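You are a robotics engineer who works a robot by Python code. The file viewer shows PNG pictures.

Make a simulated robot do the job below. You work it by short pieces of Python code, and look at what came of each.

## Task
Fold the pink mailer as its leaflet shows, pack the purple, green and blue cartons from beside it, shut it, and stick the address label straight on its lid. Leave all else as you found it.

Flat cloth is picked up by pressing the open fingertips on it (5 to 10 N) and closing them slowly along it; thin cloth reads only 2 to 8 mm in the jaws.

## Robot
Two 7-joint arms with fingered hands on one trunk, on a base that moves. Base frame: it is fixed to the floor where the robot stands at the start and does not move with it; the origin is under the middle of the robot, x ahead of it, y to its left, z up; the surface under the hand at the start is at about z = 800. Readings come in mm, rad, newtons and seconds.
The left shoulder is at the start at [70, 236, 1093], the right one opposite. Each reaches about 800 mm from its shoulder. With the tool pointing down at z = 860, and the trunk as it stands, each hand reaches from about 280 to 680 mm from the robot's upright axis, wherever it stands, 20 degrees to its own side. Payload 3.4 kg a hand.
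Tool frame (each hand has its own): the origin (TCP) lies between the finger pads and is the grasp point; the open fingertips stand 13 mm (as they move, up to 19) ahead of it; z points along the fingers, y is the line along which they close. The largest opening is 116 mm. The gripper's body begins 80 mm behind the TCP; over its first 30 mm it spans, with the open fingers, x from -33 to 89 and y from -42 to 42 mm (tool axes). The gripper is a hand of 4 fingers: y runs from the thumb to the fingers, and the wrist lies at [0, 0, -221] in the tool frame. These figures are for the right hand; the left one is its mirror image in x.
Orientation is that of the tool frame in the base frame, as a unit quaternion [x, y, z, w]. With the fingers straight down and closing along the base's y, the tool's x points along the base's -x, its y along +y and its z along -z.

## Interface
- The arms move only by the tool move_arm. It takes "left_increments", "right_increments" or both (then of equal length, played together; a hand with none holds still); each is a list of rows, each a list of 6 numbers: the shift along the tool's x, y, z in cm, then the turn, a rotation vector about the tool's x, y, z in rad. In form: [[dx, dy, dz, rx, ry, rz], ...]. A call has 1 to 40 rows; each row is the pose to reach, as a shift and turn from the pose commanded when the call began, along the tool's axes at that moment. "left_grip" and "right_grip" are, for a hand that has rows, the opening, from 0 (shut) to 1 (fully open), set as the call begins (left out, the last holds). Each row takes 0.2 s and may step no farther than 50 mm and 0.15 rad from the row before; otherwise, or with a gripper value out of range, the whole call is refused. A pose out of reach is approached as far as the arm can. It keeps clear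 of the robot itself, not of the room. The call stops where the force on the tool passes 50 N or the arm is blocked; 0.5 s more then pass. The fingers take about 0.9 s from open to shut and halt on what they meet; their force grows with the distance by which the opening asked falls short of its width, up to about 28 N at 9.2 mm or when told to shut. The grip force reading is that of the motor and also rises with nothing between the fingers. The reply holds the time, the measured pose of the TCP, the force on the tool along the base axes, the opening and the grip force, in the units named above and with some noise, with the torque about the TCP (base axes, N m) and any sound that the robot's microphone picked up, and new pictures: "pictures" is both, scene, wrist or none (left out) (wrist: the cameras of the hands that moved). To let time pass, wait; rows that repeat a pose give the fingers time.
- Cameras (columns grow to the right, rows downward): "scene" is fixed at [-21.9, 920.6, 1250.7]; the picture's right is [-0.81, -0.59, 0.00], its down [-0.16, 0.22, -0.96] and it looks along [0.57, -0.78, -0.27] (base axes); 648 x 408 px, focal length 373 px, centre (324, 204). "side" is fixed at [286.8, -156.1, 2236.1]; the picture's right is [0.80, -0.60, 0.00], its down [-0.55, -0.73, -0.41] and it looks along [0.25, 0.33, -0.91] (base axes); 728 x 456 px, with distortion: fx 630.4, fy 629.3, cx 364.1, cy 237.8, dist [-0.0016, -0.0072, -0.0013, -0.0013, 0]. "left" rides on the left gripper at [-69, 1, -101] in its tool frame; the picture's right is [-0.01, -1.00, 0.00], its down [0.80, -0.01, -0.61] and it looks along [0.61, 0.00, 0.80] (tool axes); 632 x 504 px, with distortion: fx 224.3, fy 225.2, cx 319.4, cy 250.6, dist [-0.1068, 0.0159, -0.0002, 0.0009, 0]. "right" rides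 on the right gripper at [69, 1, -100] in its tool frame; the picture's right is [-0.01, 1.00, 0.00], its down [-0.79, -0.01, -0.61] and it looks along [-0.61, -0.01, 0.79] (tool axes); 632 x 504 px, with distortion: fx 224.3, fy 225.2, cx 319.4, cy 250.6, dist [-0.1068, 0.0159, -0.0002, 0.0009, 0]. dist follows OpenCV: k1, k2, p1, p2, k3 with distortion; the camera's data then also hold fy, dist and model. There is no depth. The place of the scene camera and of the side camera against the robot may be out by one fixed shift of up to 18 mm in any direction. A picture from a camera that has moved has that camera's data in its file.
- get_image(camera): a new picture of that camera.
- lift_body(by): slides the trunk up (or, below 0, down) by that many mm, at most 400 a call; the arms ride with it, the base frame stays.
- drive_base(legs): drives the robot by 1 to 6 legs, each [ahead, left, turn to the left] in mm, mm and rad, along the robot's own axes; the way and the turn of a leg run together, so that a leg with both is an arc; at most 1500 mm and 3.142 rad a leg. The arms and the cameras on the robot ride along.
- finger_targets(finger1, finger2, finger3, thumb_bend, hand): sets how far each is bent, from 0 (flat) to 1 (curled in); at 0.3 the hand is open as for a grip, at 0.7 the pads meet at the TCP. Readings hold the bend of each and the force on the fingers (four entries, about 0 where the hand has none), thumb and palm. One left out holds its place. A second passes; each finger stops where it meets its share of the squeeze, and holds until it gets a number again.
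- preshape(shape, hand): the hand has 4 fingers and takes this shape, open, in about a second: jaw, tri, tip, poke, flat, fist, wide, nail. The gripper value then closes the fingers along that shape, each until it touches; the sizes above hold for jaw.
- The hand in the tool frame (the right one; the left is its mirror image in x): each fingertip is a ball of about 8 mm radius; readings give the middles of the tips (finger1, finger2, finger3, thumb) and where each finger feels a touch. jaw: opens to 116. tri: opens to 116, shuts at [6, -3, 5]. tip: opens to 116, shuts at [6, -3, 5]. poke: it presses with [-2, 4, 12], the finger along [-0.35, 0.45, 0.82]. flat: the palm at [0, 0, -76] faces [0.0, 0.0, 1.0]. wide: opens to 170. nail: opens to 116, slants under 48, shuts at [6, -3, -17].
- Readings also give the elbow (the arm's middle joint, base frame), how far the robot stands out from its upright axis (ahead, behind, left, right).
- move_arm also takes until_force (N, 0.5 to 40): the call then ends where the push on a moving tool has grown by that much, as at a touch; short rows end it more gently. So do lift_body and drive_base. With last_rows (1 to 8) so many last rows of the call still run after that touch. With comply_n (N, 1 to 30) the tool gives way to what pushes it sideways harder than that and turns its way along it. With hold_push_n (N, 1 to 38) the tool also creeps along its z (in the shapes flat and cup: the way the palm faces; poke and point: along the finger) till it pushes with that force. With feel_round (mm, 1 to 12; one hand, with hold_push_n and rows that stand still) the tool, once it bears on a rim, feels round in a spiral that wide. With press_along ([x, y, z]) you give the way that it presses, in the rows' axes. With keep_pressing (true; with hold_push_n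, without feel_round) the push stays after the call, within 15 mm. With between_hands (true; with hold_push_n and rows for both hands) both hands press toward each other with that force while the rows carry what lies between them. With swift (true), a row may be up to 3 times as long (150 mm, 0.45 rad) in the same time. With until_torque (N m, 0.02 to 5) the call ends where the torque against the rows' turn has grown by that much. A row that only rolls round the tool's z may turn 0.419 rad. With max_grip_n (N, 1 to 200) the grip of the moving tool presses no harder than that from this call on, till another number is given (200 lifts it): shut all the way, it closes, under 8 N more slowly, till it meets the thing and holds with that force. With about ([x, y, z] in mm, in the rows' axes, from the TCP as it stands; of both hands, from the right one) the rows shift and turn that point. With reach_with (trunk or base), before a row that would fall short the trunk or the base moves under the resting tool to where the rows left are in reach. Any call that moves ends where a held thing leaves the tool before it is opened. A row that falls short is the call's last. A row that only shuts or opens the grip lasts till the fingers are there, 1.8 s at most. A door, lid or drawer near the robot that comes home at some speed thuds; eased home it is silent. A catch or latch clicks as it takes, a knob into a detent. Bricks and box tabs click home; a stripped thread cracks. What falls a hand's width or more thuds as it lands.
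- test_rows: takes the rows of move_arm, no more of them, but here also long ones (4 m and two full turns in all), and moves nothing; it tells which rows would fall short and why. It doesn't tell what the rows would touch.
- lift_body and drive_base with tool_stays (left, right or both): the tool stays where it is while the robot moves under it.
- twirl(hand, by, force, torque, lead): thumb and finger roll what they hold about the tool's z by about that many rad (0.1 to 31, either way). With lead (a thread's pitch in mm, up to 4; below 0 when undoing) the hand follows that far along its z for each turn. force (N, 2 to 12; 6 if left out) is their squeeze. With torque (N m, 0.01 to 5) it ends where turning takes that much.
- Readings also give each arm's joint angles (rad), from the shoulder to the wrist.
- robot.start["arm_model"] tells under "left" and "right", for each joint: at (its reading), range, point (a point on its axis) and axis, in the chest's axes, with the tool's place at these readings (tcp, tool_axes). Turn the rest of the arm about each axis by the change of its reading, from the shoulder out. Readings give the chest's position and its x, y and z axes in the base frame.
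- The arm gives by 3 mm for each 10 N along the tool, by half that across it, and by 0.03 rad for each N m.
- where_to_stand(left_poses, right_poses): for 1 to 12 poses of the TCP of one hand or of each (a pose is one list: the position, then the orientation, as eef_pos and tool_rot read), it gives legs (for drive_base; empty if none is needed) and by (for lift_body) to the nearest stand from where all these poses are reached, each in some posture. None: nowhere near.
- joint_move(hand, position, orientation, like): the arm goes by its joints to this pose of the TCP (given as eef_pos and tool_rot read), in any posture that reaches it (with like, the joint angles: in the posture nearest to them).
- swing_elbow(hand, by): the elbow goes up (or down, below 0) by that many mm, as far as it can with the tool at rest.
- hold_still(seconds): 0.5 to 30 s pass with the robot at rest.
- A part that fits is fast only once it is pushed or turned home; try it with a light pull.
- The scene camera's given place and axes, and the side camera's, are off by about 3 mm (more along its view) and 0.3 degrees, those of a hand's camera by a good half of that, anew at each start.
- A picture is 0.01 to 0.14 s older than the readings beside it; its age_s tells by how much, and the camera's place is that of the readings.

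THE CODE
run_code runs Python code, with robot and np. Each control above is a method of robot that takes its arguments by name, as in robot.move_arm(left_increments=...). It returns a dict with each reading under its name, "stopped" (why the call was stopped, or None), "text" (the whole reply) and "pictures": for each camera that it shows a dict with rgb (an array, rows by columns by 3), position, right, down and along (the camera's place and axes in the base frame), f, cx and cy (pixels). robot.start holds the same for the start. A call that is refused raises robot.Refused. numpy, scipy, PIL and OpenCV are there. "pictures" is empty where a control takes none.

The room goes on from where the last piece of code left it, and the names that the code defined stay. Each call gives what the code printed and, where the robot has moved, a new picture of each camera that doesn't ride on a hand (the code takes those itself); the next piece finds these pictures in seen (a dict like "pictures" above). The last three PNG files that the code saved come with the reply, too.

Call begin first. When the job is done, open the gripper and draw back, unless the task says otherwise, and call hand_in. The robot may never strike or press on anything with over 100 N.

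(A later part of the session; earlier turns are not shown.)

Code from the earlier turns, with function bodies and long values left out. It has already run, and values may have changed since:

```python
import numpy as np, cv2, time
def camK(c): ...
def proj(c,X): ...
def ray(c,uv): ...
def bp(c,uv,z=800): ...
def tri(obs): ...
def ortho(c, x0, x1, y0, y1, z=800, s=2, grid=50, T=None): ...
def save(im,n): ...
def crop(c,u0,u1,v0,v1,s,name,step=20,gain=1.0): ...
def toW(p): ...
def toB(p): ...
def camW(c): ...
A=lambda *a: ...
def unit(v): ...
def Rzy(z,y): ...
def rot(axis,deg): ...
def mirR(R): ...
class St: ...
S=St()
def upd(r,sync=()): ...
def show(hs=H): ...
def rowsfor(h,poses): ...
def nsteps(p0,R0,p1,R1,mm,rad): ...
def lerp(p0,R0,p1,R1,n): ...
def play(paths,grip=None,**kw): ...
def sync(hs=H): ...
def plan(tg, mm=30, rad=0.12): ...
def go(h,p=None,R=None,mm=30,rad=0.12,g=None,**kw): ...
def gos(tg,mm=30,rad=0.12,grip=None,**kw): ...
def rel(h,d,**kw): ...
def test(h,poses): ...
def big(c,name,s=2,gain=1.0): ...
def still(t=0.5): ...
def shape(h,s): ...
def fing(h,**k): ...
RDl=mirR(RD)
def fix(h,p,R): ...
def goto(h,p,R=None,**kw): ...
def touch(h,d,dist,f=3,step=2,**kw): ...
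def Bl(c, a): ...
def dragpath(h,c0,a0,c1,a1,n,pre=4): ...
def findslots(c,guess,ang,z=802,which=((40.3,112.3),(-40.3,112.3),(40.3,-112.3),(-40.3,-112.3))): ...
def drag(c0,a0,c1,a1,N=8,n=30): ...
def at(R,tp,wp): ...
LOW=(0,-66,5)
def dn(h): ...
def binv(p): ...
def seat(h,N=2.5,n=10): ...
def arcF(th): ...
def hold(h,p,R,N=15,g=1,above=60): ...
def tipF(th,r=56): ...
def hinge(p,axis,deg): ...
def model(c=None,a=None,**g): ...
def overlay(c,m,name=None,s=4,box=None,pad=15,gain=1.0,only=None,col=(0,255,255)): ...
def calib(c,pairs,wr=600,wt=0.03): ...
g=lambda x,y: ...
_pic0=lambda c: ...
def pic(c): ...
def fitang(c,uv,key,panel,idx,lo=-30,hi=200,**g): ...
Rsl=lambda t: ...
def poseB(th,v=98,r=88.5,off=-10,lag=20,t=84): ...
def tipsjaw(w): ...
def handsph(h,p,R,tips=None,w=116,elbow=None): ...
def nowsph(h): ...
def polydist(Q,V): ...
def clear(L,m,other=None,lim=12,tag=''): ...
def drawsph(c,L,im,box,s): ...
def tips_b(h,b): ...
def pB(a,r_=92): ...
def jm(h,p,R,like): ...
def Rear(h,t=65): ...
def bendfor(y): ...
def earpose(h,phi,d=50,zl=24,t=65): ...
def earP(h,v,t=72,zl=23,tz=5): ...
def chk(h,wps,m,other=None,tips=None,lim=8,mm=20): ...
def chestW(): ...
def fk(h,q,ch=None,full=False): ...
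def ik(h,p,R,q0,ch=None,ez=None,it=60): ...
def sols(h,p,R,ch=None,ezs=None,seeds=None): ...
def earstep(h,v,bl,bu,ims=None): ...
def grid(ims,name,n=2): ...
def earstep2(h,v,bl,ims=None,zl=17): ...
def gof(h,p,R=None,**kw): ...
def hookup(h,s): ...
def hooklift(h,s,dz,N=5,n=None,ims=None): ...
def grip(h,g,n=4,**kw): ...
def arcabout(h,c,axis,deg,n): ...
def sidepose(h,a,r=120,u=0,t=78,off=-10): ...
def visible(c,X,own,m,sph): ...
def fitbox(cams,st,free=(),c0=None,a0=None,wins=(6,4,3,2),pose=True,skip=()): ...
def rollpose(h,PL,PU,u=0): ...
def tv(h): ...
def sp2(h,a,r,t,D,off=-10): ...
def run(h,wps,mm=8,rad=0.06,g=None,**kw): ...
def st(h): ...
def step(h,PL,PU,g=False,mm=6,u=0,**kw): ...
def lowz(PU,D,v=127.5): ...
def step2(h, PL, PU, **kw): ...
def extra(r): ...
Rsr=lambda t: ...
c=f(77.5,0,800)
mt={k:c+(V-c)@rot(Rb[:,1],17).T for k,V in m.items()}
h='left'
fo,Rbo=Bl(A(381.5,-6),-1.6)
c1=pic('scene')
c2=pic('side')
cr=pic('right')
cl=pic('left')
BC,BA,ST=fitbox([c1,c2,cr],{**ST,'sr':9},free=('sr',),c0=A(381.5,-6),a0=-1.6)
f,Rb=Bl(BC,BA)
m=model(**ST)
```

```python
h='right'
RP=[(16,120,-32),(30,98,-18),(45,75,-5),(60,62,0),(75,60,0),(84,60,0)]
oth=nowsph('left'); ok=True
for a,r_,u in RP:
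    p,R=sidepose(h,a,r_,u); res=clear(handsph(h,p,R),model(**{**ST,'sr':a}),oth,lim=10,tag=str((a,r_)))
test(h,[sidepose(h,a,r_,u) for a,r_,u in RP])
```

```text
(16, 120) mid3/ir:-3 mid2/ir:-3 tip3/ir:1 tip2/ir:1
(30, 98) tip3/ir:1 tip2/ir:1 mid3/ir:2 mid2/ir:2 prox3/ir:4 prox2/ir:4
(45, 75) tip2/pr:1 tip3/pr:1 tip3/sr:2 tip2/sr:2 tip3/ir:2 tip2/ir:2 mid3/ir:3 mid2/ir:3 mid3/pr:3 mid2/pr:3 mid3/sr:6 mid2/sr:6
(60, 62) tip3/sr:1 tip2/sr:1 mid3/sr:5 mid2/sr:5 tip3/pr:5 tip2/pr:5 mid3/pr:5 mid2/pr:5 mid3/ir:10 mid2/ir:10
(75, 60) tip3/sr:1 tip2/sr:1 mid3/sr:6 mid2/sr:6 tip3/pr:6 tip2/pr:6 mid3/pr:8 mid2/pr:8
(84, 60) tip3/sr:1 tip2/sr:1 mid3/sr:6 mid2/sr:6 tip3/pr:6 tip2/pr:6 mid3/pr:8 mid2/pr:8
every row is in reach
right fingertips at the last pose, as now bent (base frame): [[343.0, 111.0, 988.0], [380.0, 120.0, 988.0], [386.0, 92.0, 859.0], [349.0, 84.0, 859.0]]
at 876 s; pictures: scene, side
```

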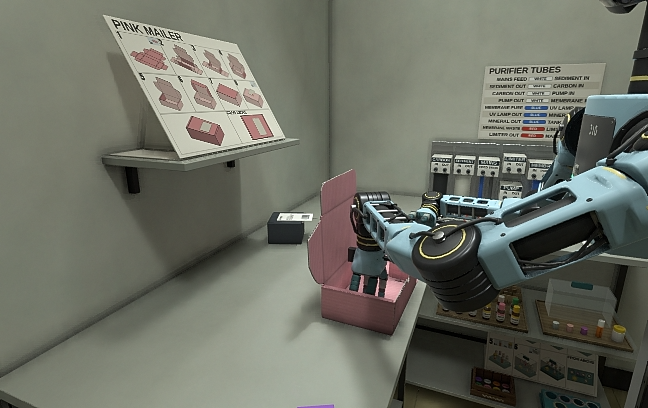

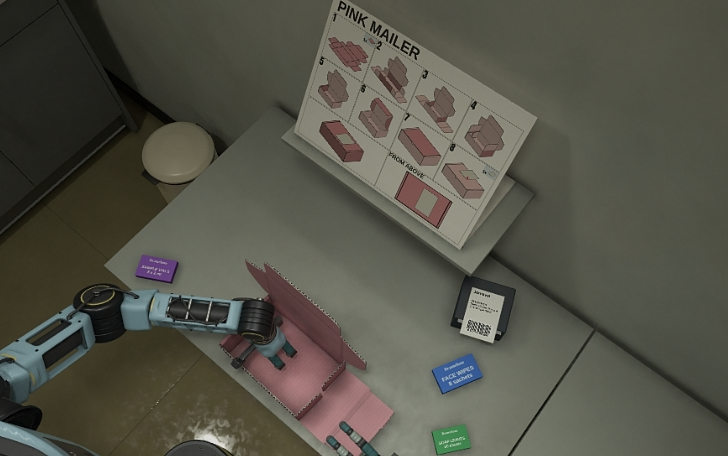

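```python
for a,r_,u in RP:
    run(h,[sidepose(h,a,r_,u)],mm=7); st(h)
    if np.linalg.norm(S.F[h])>7: break
st('left')
cr=pic('right'); c2=pic('side'); mm_=model(**{**ST,'sr':84}); overlay(cr,mm_,'a.png',2,box=(0,632,0,504),only=('sr','ir','pr','F')); overlay(c2,mm_,'b.png',4,pad=30,only=('sr','ir','pr','F'))
```

```text
right F [ 0.  -0.8 -0.5] err [-2.3  1.4 -0.4] w 115.1 ff [0.0, 0.0, 0.4, 0.0, 0.2, 0.0] tips [[-52.7, 208.4, 152.4], [-14.5, 206.7, 152.6], [-16.0, 235.6, 23.3], [-53.9, 236.7, 22.6]]
right F [-0.1 -0.6 -0.6] err [ 0.9 -0.2 -0.1] w 114.9 ff [0.1, 0.0, 0.7, 0.1, 1.0, 0.1] tips [[-35.3, 181.7, 169.5], [2.9, 179.9, 169.6], [1.0, 209.1, 40.4], [-35.9, 210.2, 40.7]]
right F [-0.3 -1.3 -1.3] err [-2.8 -1.4  0.3] w 115.4 ff [0.1, 0.1, 0.9, 0.0, 1.0, 0.0] tips [[-26.0, 153.0, 175.6], [12.2, 151.4, 175.7], [11.3, 181.3, 46.9], [-26.0, 179.3, 46.6]]
right F [-0.7 -3.1  0.5] err [ 0.8 -2.  -2.1] w 115.7 ff [0.1, 0.0, 1.2, 0.0, 1.2, 0.0] tips [[-17.4, 133.0, 175.9], [20.8, 131.3, 176.0], [19.5, 160.0, 47.4], [-17.5, 159.6, 47.0]]
right F [-0.5 -1.5 -2. ] err [ 0.1  0.2 -1.5] w 115.7 ff [0.0, 0.0, 1.2, 0.0, 0.8, 0.0] tips [[-18.1, 116.4, 183.2], [20.1, 114.7, 183.3], [18.8, 143.4, 54.7], [-18.2, 143.0, 54.3]]
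right F [-0.9 -2.9  0.1] err [ 1.1 -0.1 -0.8] w 114.1 ff [0.0, 0.1, 0.9, 0.0, 1.0, 0.0] tips [[-17.2, 107.9, 187.1], [21.0, 106.2, 187.3], [19.3, 136.3, 57.9], [-17.9, 135.9, 58.3]]
left F [ 0.9  2.5 27.7] err [-0.3  0.2  0.2] w 57.5 ff [9.7, 1.1, 4.1, 0.0, 13.2, 0.0] tips [[-18.8, 4.4, 10.0], [20.0, 3.8, 10.1], [19.5, 78.7, 9.8], [-19.2, 78.3, 10.0]]
at 885 s; pictures: scene, side, a.png, b.png
```

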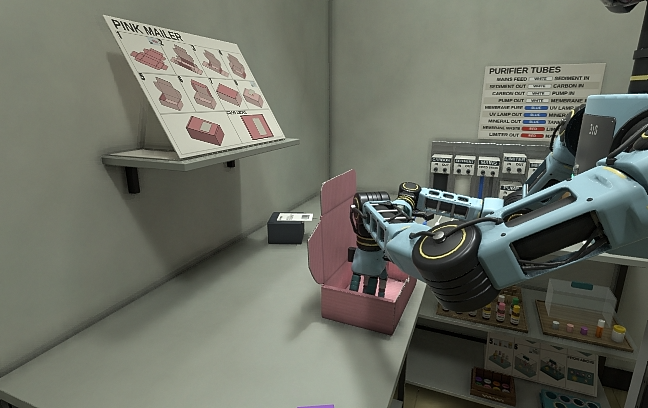

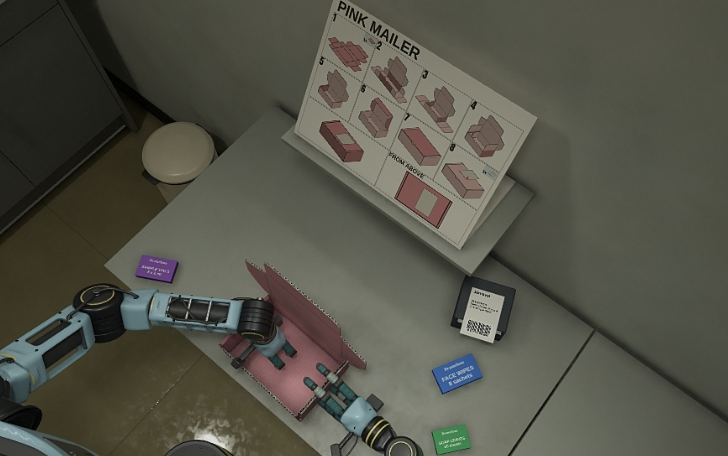

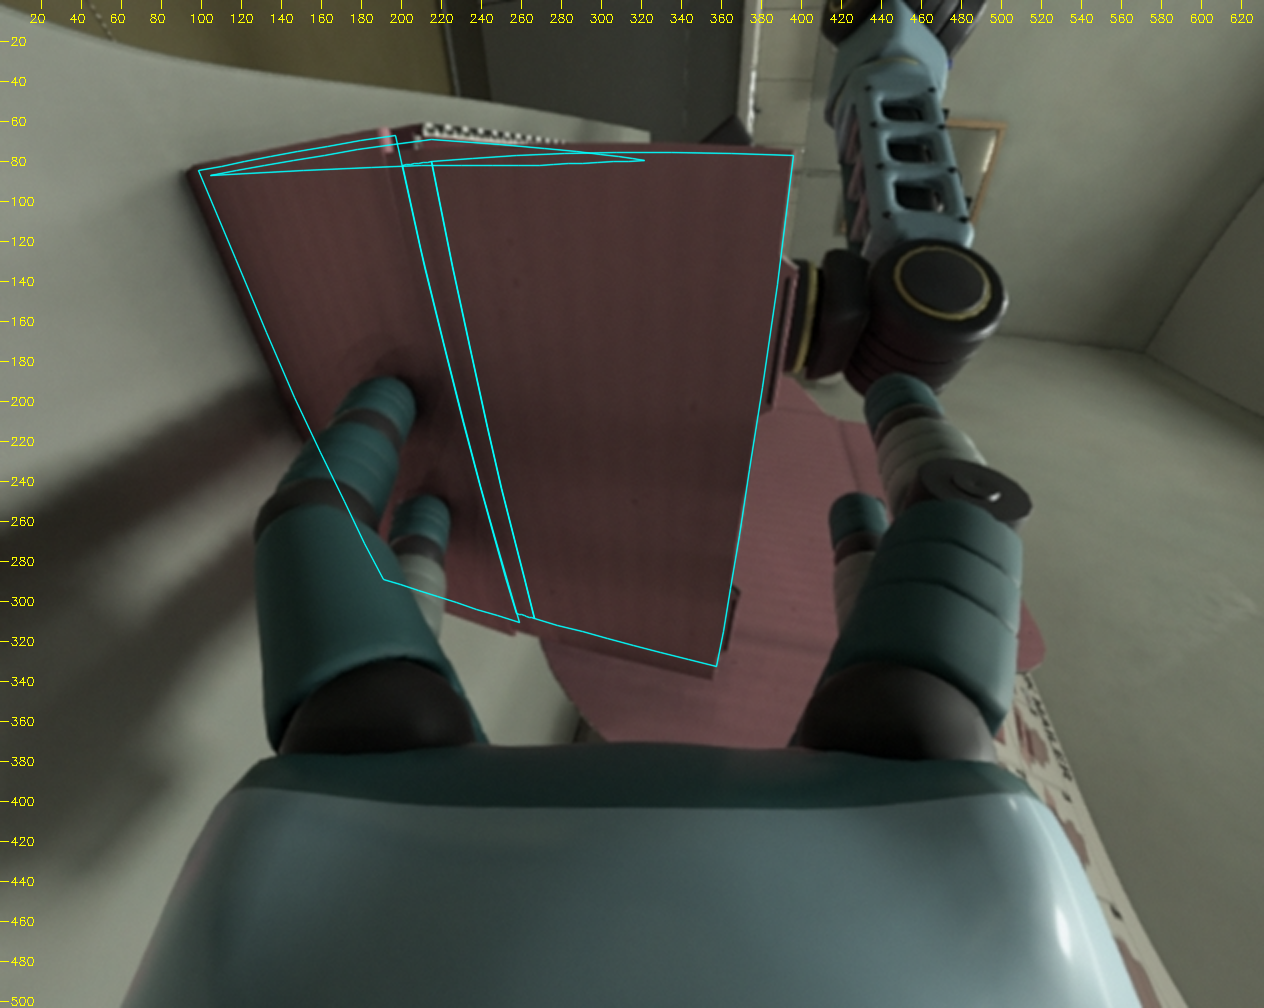

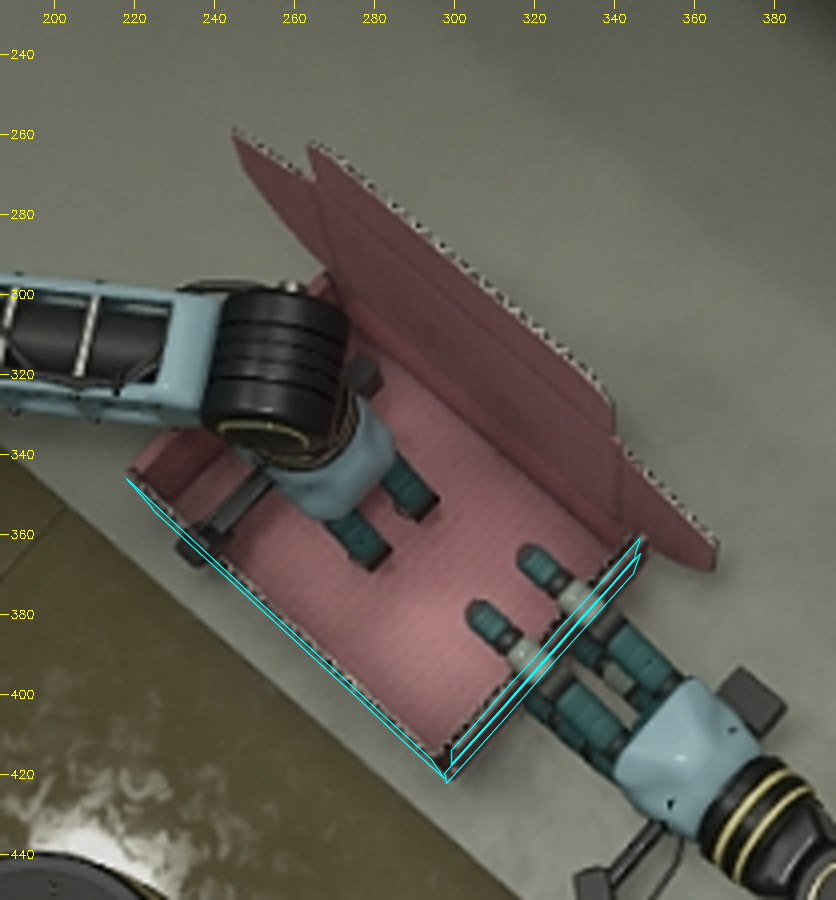

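```python
def PUat(PL,t,D): return (PL[0]-D*np.cos(np.radians(t)),PL[1]+D*np.sin(np.radians(t)))
step(h,(130,58),PUat((130,58),88,132))
step(h,(129,58),PUat((129,58),97,132))
for D in (116,100,86,78):
    if np.linalg.norm(S.F[h])>7: break
    PL=(129,57 if D>80 else 54); step2(h,PL,PUat(PL,97,D))
show(h)
cr=pic('right'); big(cr,'a.png',gain=1.5)
```

```text
right F [-0.7 -2.1 -0.2] err [ 1.9 -1.  -1.9] w 115.7 ff [0.1, 0.0, 0.7, 0.1, 1.2, 0.0] tips [[-16.8, 127.3, 187.9], [21.4, 125.6, 188.5], [21.2, 131.3, 56.3], [-15.6, 130.8, 55.7]]
right F [ 0.4 -1.7 -0.4] err [-0.6 -0.7 -2. ] w 114.7 ff [0.0, 0.1, 1.2, 0.0, 0.5, 0.1] tips [[-19.2, 146.7, 186.8], [19.0, 145.2, 187.7], [18.7, 130.2, 56.1], [-18.7, 131.0, 56.0]]
right F [ 0.  -1.3 -0.6] err [-0.5 -1.  -0.8] w 54.9 ff [0.0, 0.1, 0.8, 0.0, 0.0, 0.0] tips [[-19.0, 138.7, 146.2], [18.1, 138.9, 145.0], [18.6, 130.8, 80.8], [-19.3, 130.4, 74.9]]
  STOPPED: stopped in row 1 (right hand): the held thing left the tool; the commanded pose is now the measured one
right F [ 0.6 -2.1 -1.2] err [-0.5 -0.6  0.3] w 75.9 ff [0.0, 0.1, 2.2, 0.1, 0.1, 0.0] tips [[-19.5, 139.1, 148.7], [18.8, 140.0, 148.7], [18.7, 129.4, 60.5], [-20.0, 130.2, 64.7]]
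  STOPPED: stopped in row 1 (right hand): the held thing left the tool; the commanded pose is now the measured one
  STOPPED: stopped in row 2 (right hand): the held thing left the tool; the commanded pose is now the measured one
right F [-0.  -2.1  1.2] err [0. 0. 0.] w 72.6 ff [0.0, 0.0, 0.0, 0.0, 2.3, 0.0] tips [[-19.3, 139.5, 141.4], [19.2, 139.5, 141.6], [18.3, 129.8, 57.5], [-19.6, 130.4, 52.3]]
  STOPPED: stopped in row 2 (right hand): the held thing left the tool; the commanded pose is now the measured one
right F [-0.2 -5.4  3.2] err [0. 0. 0.] w 65.0 ff [0.0, 0.1, 0.0, 0.0, 5.6, 0.1] tips [[-19.1, 139.4, 133.0], [18.9, 140.1, 132.9], [18.2, 129.5, 56.6], [-18.0, 129.5, 52.3]]
right p [ 377.9 -148.1  894.2] err [0. 0. 0.] z [0.03 0.99 0.12] y [ 0.   -0.12  0.99] F [-0.4 -5.4  3.2] w 65.0 ff [0.0, 0.1, 0.0, 0.0, 5.6, 0.1]
    q [ 0.33  0.3  -0.02  1.03  1.96 -1.7  -1.74] elb [  83. -316.  954.] bend [0.49, 0.49, 0.49, 0.46] t 897.6
at 898 s; pictures: scene, side, a.png
```

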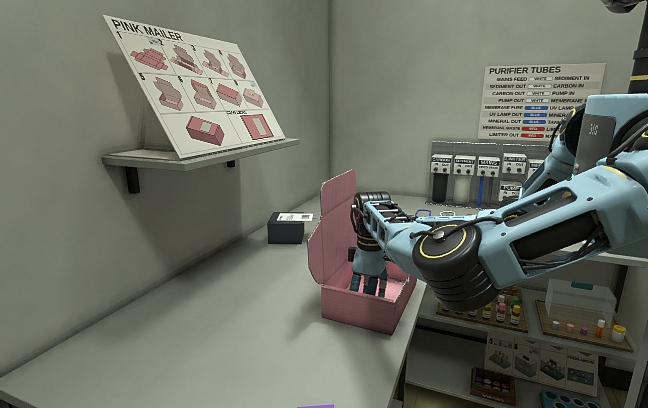

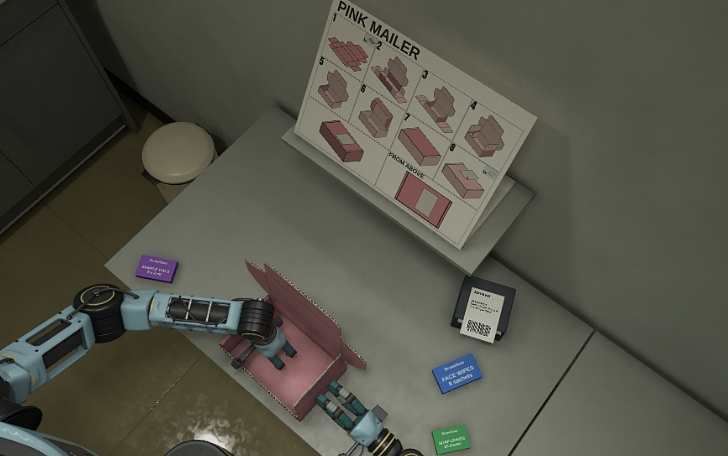

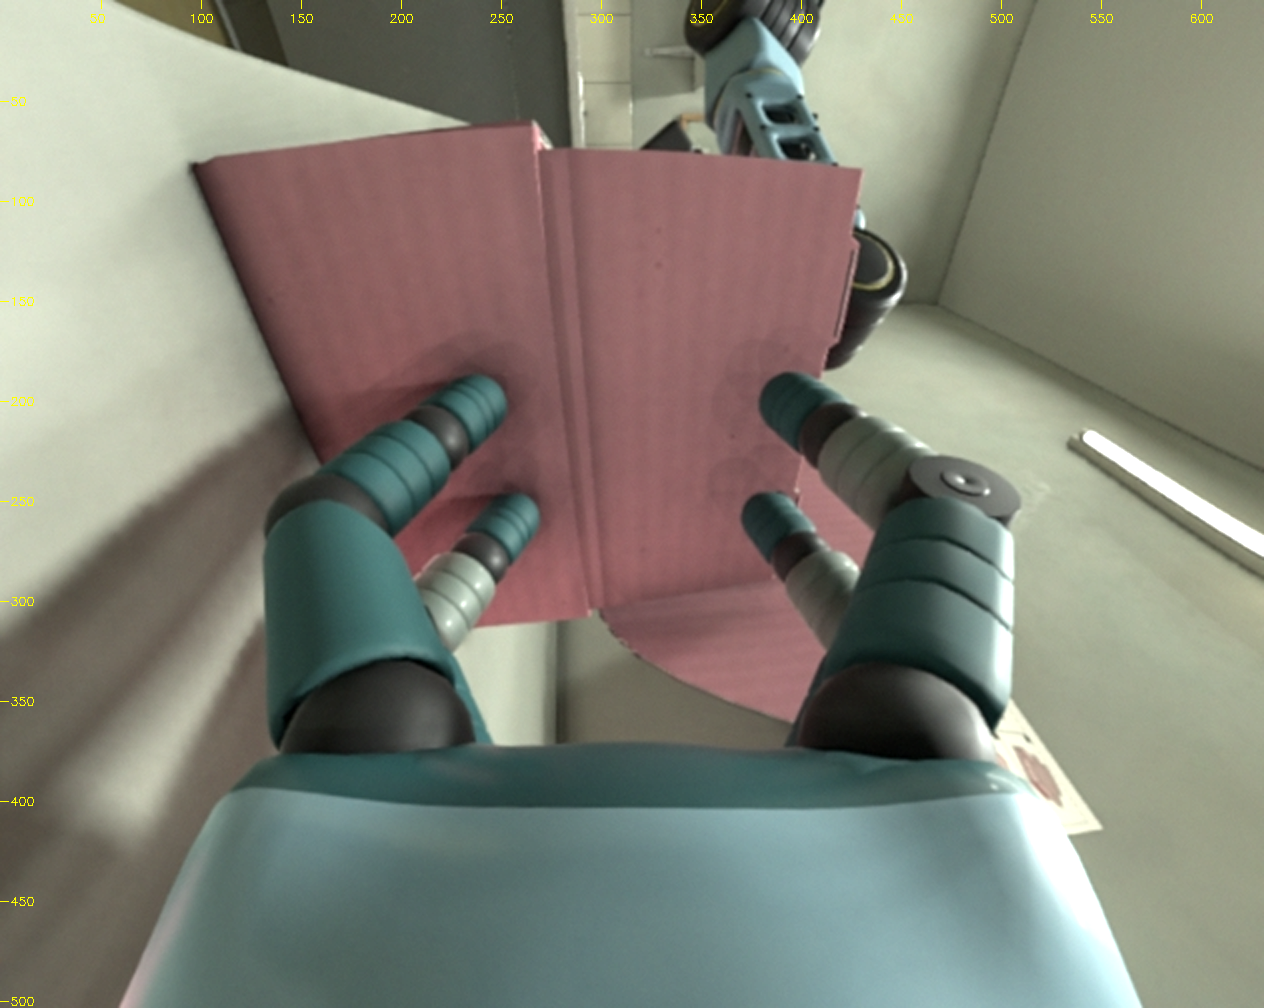

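```python
step(h,(131,53),(134,131),g=True)
step(h,(131,52),(124,130))
for PU in [(109,128),(93,122),(79,112),(67,97)]:
    if np.linalg.norm(S.F[h])>8: break
    step(h,lowz(PU,78,130 if PU[0]>90 else 129),PU)
st('left')
c2=pic('side'); crop(c2,230,420,290,456,6,'b.png')
cr=pic('right'); big(cr,'c.png',gain=1.1)
```

```text
right F [ 0.  -3.7  0.1] err [ 0.6  2.6 -1.4] w 63.9 ff [0.1, 0.1, 2.2, 0.0, 1.3, 0.0] tips [[-18.6, 131.4, 129.9], [19.4, 132.0, 130.1], [19.9, 129.4, 52.9], [-18.9, 128.4, 48.3]]
right F [-1.  -3.1 -0.8] err [ 1.2  1.5 -2.4] w 61.3 ff [0.0, 0.7, 0.1, 0.0, 3.0, 0.0] tips [[-18.0, 122.6, 127.8], [20.0, 123.1, 128.1], [20.6, 129.9, 48.7], [-17.8, 129.3, 51.2]]
right F [-0.3 -2.2  0.7] err [ 0.4  1.7 -2.4] w 62.3 ff [0.3, 1.4, 0.4, 0.0, 0.5, 0.1] tips [[-18.7, 107.1, 126.0], [19.3, 107.8, 126.3], [19.7, 128.6, 51.4], [-18.9, 128.5, 50.4]]
right F [ 0.  -3.3  1.4] err [ 0.2  1.4 -0.6] w 62.4 ff [1.2, 1.1, 0.2, 0.0, 0.6, 0.0] tips [[-18.9, 91.5, 121.9], [19.1, 92.2, 122.3], [19.4, 128.5, 53.5], [-19.2, 128.5, 52.6]]
right F [ 0.2 -4.3  1.3] err [ 0.2  1.2 -1.1] w 61.4 ff [1.6, 0.8, 0.7, 0.1, 0.1, 0.1] tips [[-19.2, 79.0, 110.5], [19.0, 78.1, 111.9], [19.6, 127.7, 52.0], [-18.2, 128.3, 51.8]]
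right F [ 1.3 -2.   2.6] err [-0.3  1.6 -0.8] w 62.2 ff [0.9, 1.2, 0.9, 0.1, 0.8, 0.0] tips [[-18.8, 65.1, 95.4], [18.5, 65.7, 94.9], [19.0, 127.2, 49.8], [-19.2, 127.2, 49.6]]
left F [-1.   1.4 27.2] err [-0.1 -2.6  0.2] w 57.9 ff [9.5, 1.5, 8.6, 0.1, 8.0, 0.0] tips [[-18.2, 1.9, 10.0], [19.3, 2.1, 10.1], [19.0, 75.5, 10.0], [-18.3, 76.0, 10.7]]
at 905 s; pictures: scene, side, b.png, c.png
```

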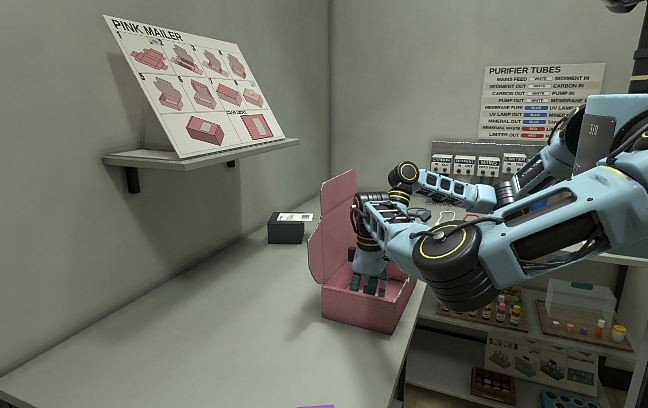

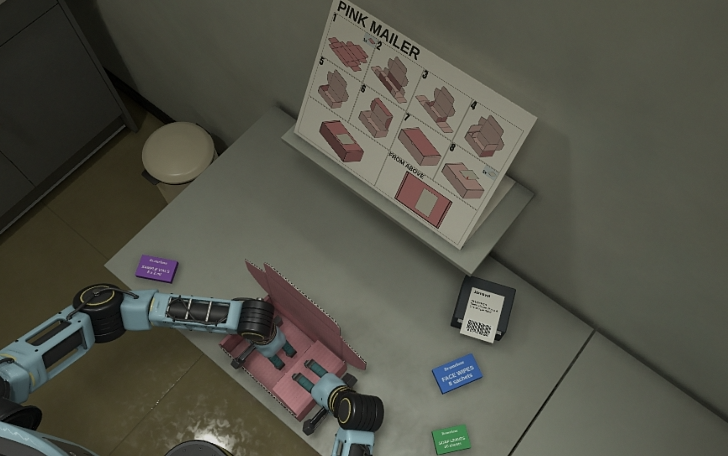

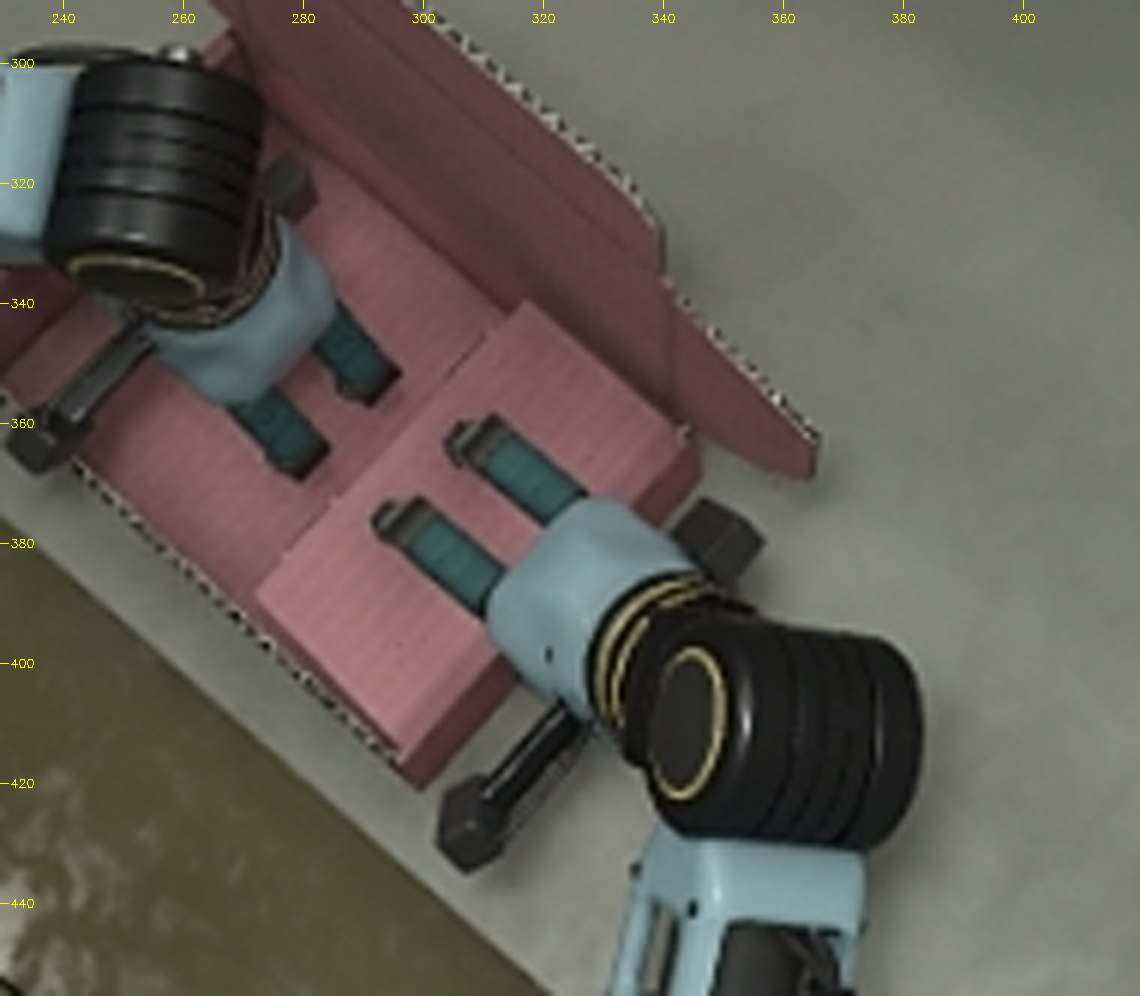

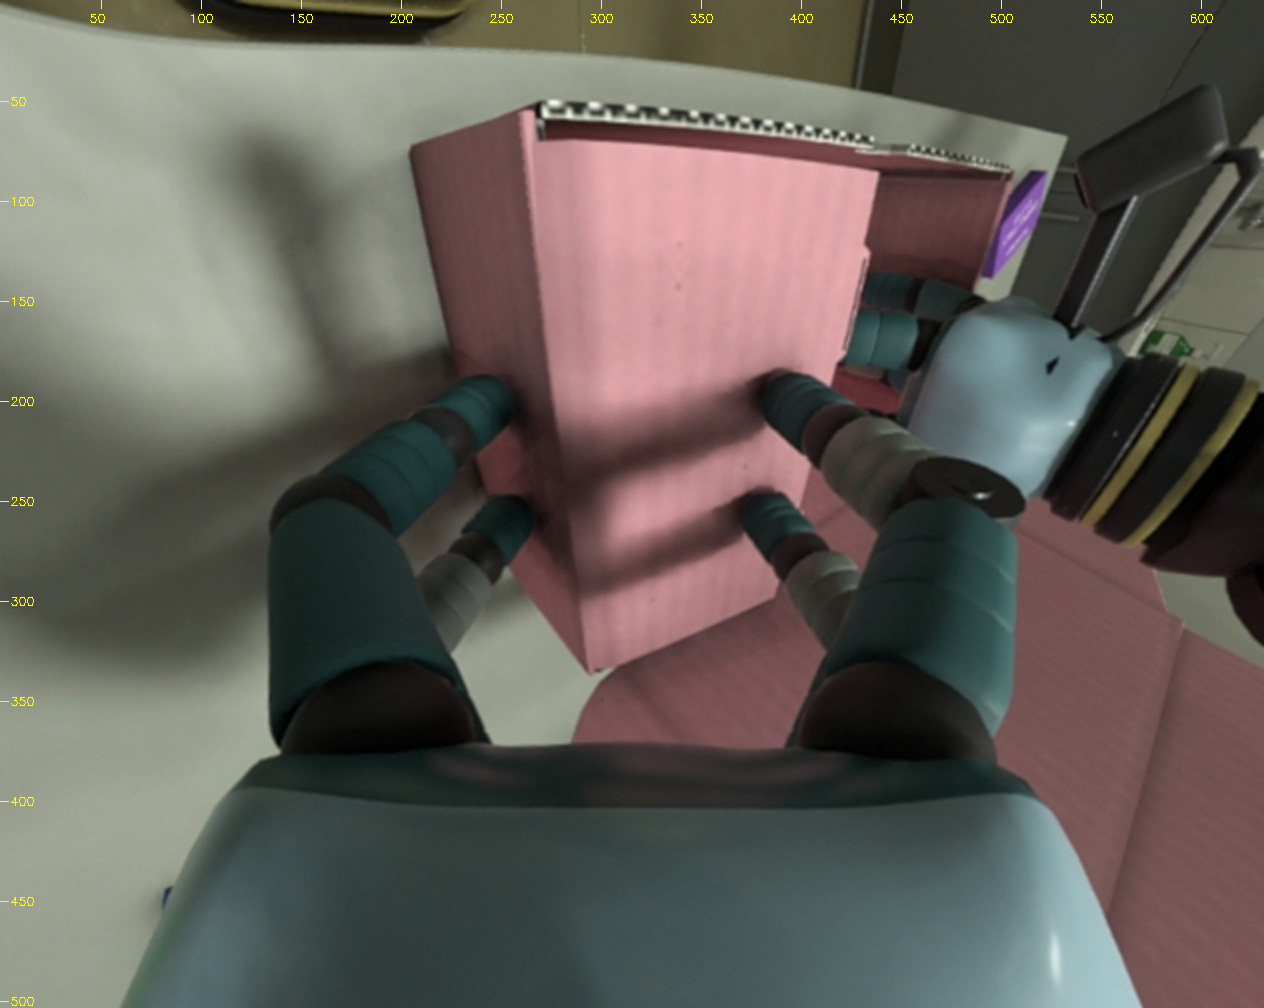

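```python
ok=True
for PU in [(61,80),(59,64)]:
    step(h,lowz(PU,78,129),PU)
    if np.linalg.norm(S.F[h])>9: ok=False;break
if ok:
    step(h,(129,33),(61,50),g=True)
    for PL,PU in [((128.5,27),(69,36)),((128.5,23),(78,26)),((128.5,20),(88,21))]:
        if np.linalg.norm(S.F[h])>9: break
        step2(h,PL,PU)
show(h);st('left')
cr=pic('right'); big(cr,'c.png',gain=1.1); cl=pic('left'); big(cl,'a.png',gain=1.3)
```

```text
right F [ 0.  -4.2  3.1] err [-0.   1.6 -1.3] w 63.2 ff [1.2, 0.6, 1.2, 0.0, 1.7, 0.1] tips [[-18.7, 59.3, 78.0], [19.3, 59.7, 78.8], [19.1, 128.5, 39.9], [-18.8, 127.1, 41.1]]
right F [ 0.4 -4.7  3.8] err [ 0.8  2.6 -0.3] w 61.3 ff [1.0, 0.6, 1.9, 0.0, 1.8, 0.0] tips [[-17.7, 56.2, 62.7], [19.5, 55.6, 63.4], [19.8, 127.3, 30.3], [-18.3, 126.7, 30.7]]
right F [-0.7 -2.6  0. ] err [ 0.2  2.8 -0.1] w 55.8 ff [0.9, 0.4, 1.6, 0.1, 1.0, 0.0] tips [[-18.7, 57.9, 51.2], [19.7, 58.4, 50.5], [19.4, 127.8, 32.9], [-18.8, 128.1, 32.9]]
right F [ 0.8 -5.2  0.1] err [-0.3  0.  -1.1] w 41.3 ff [1.3, 1.3, 4.9, 0.0, 3.5, 0.1] tips [[-18.7, 73.8, 36.1], [18.1, 73.9, 34.7], [18.8, 126.5, 26.8], [-19.6, 126.9, 26.4]]
  STOPPED: stopped in row 1 (right hand): the held thing left the tool; the commanded pose is now the measured one
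right F [-0.3 -4.5  0.1] err [0. 0. 0.] w 37.7 ff [1.3, 1.2, 4.1, 0.1, 3.1, 0.0] tips [[-17.6, 78.7, 25.8], [19.9, 78.7, 26.4], [19.8, 125.8, 22.1], [-18.4, 127.1, 21.8]]
  STOPPED: stopped in row 2 (right hand): the held thing left the tool; the commanded pose is now the measured one
  !! heard: click, click
right F [ 0.4 -4.9 -0.4] err [-0.4 -0.2 -0.5] w 22.8 ff [0.0, 0.0, 2.9, 0.0, 2.2, 0.1] tips [[-19.8, 94.4, 22.3], [19.1, 95.0, 22.1], [19.0, 126.0, 20.9], [-19.8, 125.9, 21.6]]
right p [ 378.4 -117.1  826. ] err [-0.4 -0.2 -0.5] z [ 0.    0.02 -1.  ] y [0.03 1.   0.02] F [ 0.3 -4.9 -0.4] w 22.8 ff [0.0, 0.0, 2.9, 0.0, 2.2, 0.1]
    q [ 0.69  0.39 -0.83  1.59  0.77 -1.78 -0.76] elb [ 156. -323.  999.] bend [0.67, 0.67, 0.64, 0.62] t 917.4
left F [ 0.1  0.4 26.8] err [-1.1 -1.2  0.8] w 57.8 ff [6.9, 3.4, 5.2, 0.0, 11.7, 0.1] tips [[-18.4, 2.9, 10.9], [18.0, 2.7, 11.2], [18.3, 75.3, 11.7], [-18.4, 77.0, 9.8]]
at 917 s; pictures: scene, side, c.png, a.png
```

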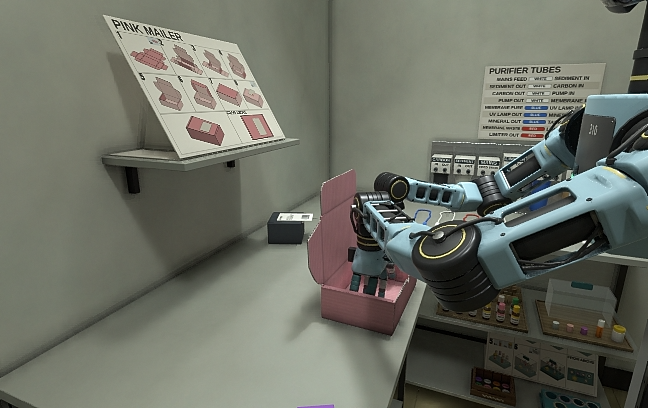

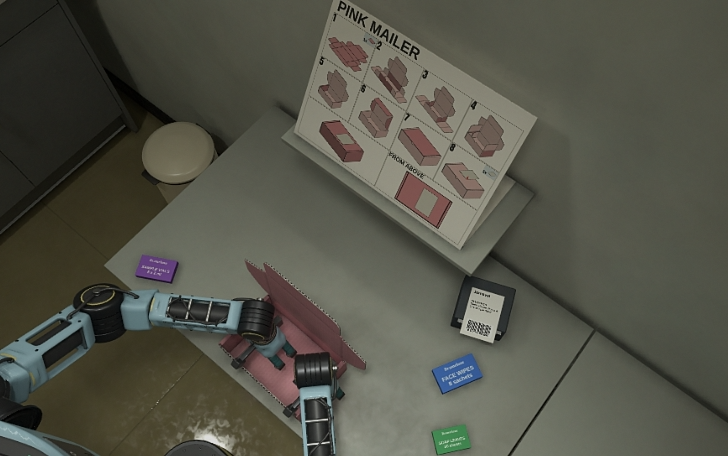

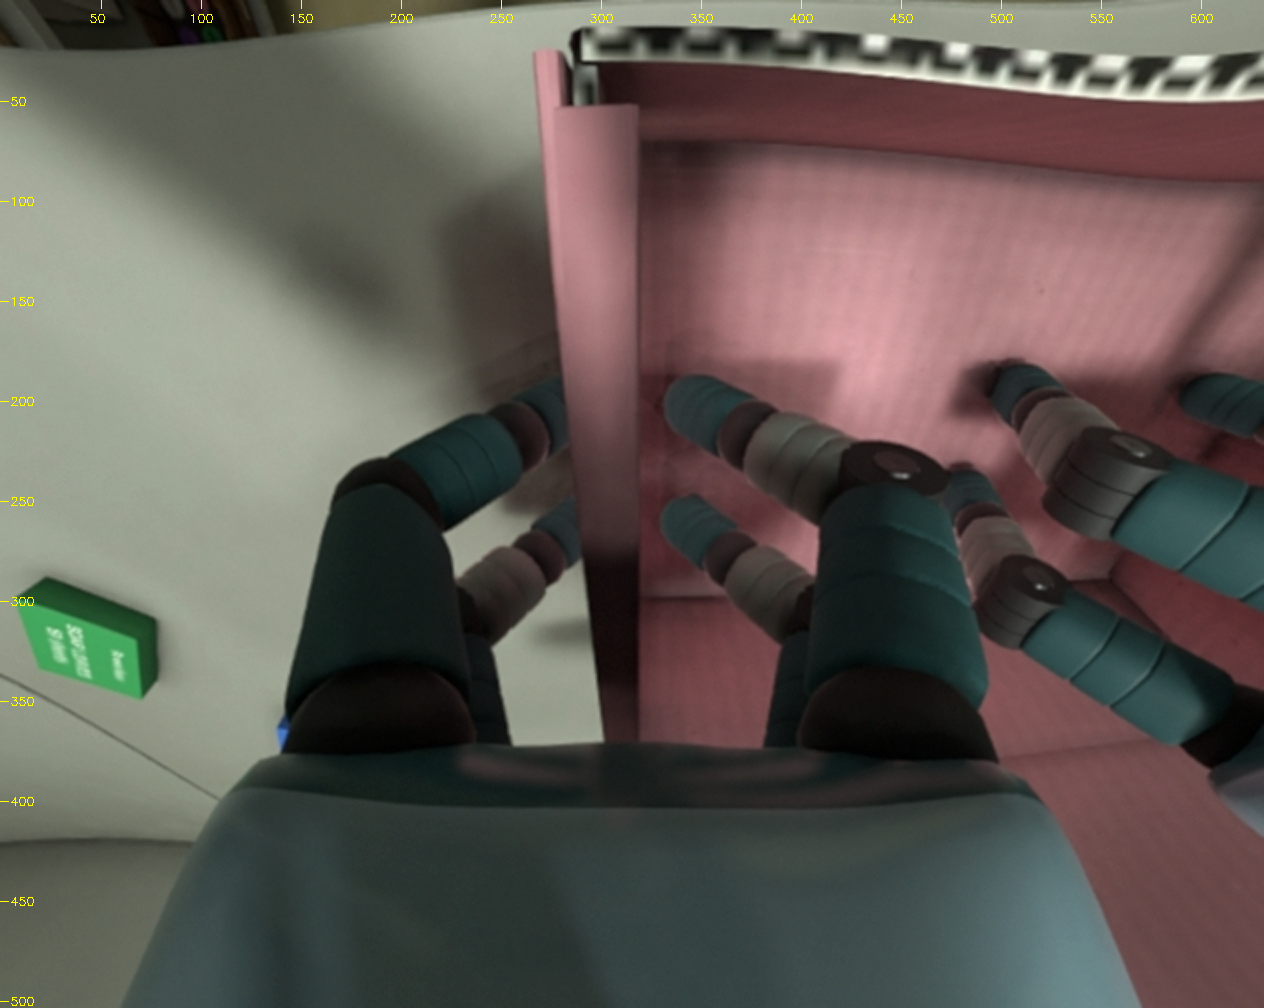

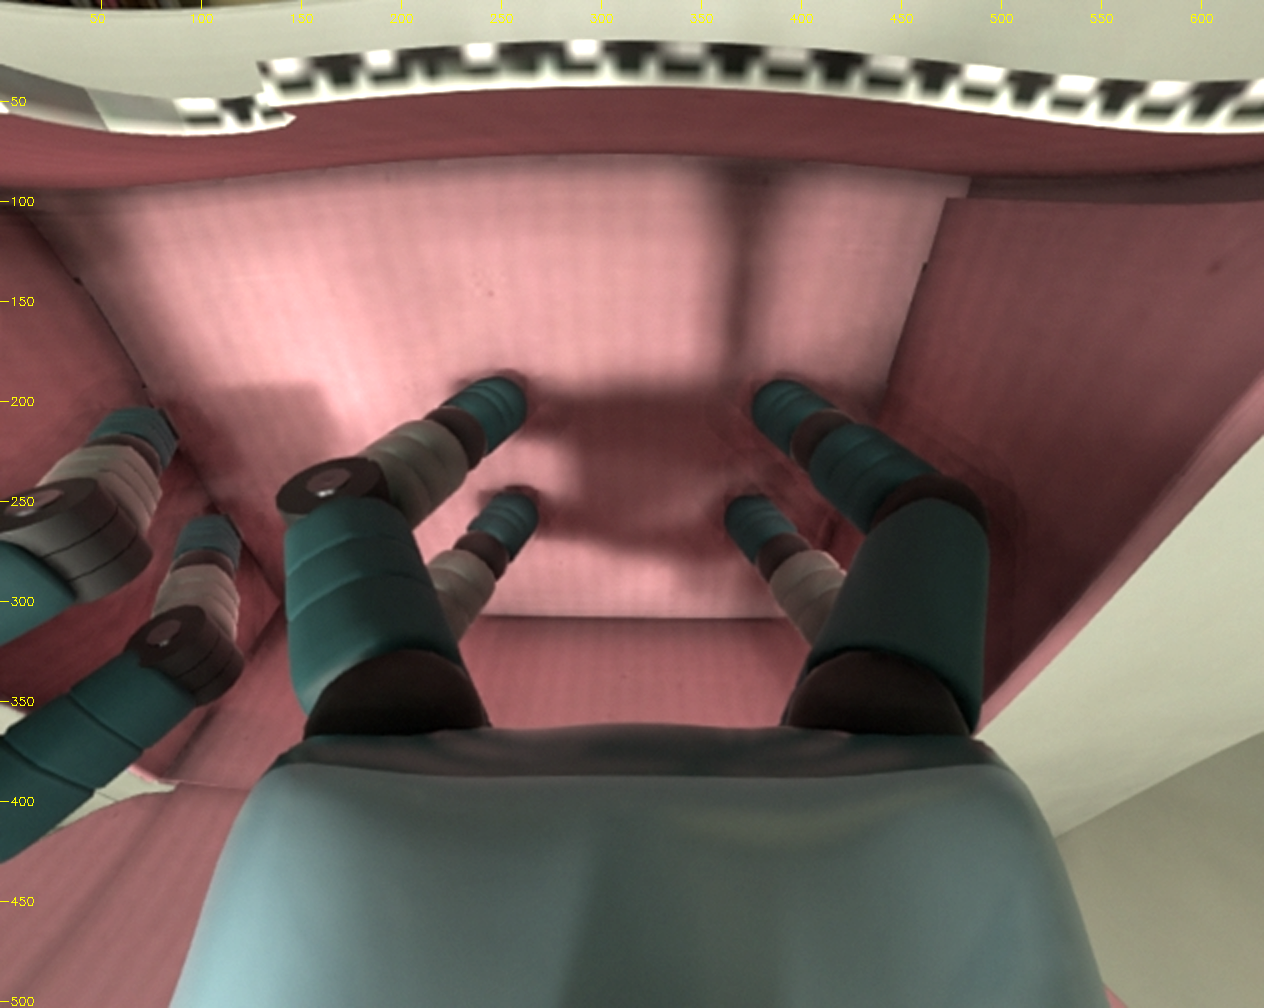

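```python
h='right'
p,R,g_,t=rollpose(h,(129,24),(101,24)); run(h,[(p,R)],mm=4,g=0.36); st(h)
gof(h,S.cp[h]+A(0,0,110),mm=20); st(h)
gof(h,f(-20,-250,980),g=1)
h='left'
gof(h,S.p[h]+A(0,0,40),mm=15); sync(h); gof(h,f(-10,45,950),mm=25); sync(h)
gof(h,A(350,330,980),RDl,g=1); show()
ST.update(sr=90,pr=90,ir=91.5,eFr=90,eBr=90)
c1=pic('scene'); c2=pic('side'); cr=pic('right'); cl=pic('left')
BC,BA,ST=fitbox([c1,c2],ST,free=()); f,Rb=Bl(BC,BA); m=model(**ST)
overlay(c2,m,'b.png',4,pad=30); crop(c2,285,545,0,255,4,'a.png',step=0,gain=1.6); big(cl,'c.png')
```

```text
right F [-0.  -0.6 -0.2] err [-0.2 -0.2 -0.1] w 38.9 ff [0.0, 0.1, 0.1, 0.1, 0.0, 0.1] tips [[-20.1, 88.3, 24.0], [18.0, 88.2, 25.0], [18.7, 141.9, 24.9], [-19.9, 143.5, 24.3]]
right F [-0.  -0.5 -0.8] err [-0.2 -1.3  0.4] w 42.0 ff [0.0, 0.0, 0.1, 0.0, 0.0, 0.0] tips [[-19.7, 87.6, 135.5], [18.8, 88.9, 135.3], [18.6, 145.4, 134.8], [-19.0, 144.8, 134.4]]
  OFF left [-0.6 -0.6 -8.8]
left p [348.8 331.1 983.6] err [-1.2  1.1  3.6] z [-0.    0.01 -1.  ] y [ 0.   -1.   -0.01] F [ 0.6  0.1 -0.5] w 115.3 ff [0.1, 0.1, 0.0, 0.0, 0.0, 0.0]
    q [ 1.12  1.19 -0.99  1.88  1.46 -1.77 -0.95] elb [  86.  482. 1150.] bend [0.3, 0.3, 0.3, 0.3] t 927.4
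right p [ 355.6 -259.9  976.6] err [ 0.6 -1.9 -3.4] z [ 0.  0. -1.] y [0.03 1.   0.  ] F [ 1.  -0.2 -0.4] w 115.0 ff [0.1, 0.0, 0.0, 0.0, 0.0, 0.0]
    q [ 1.1   0.99 -0.97  1.9   1.39 -1.83 -0.74] elb [ 127. -452. 1126.] bend [0.3, 0.3, 0.3, 0.3] t 927.4
fit [383.21 -10.31  -1.78] {} n [359, 639] med 0.54
at 927 s; pictures: scene, side, b.png, a.png, c.png
```

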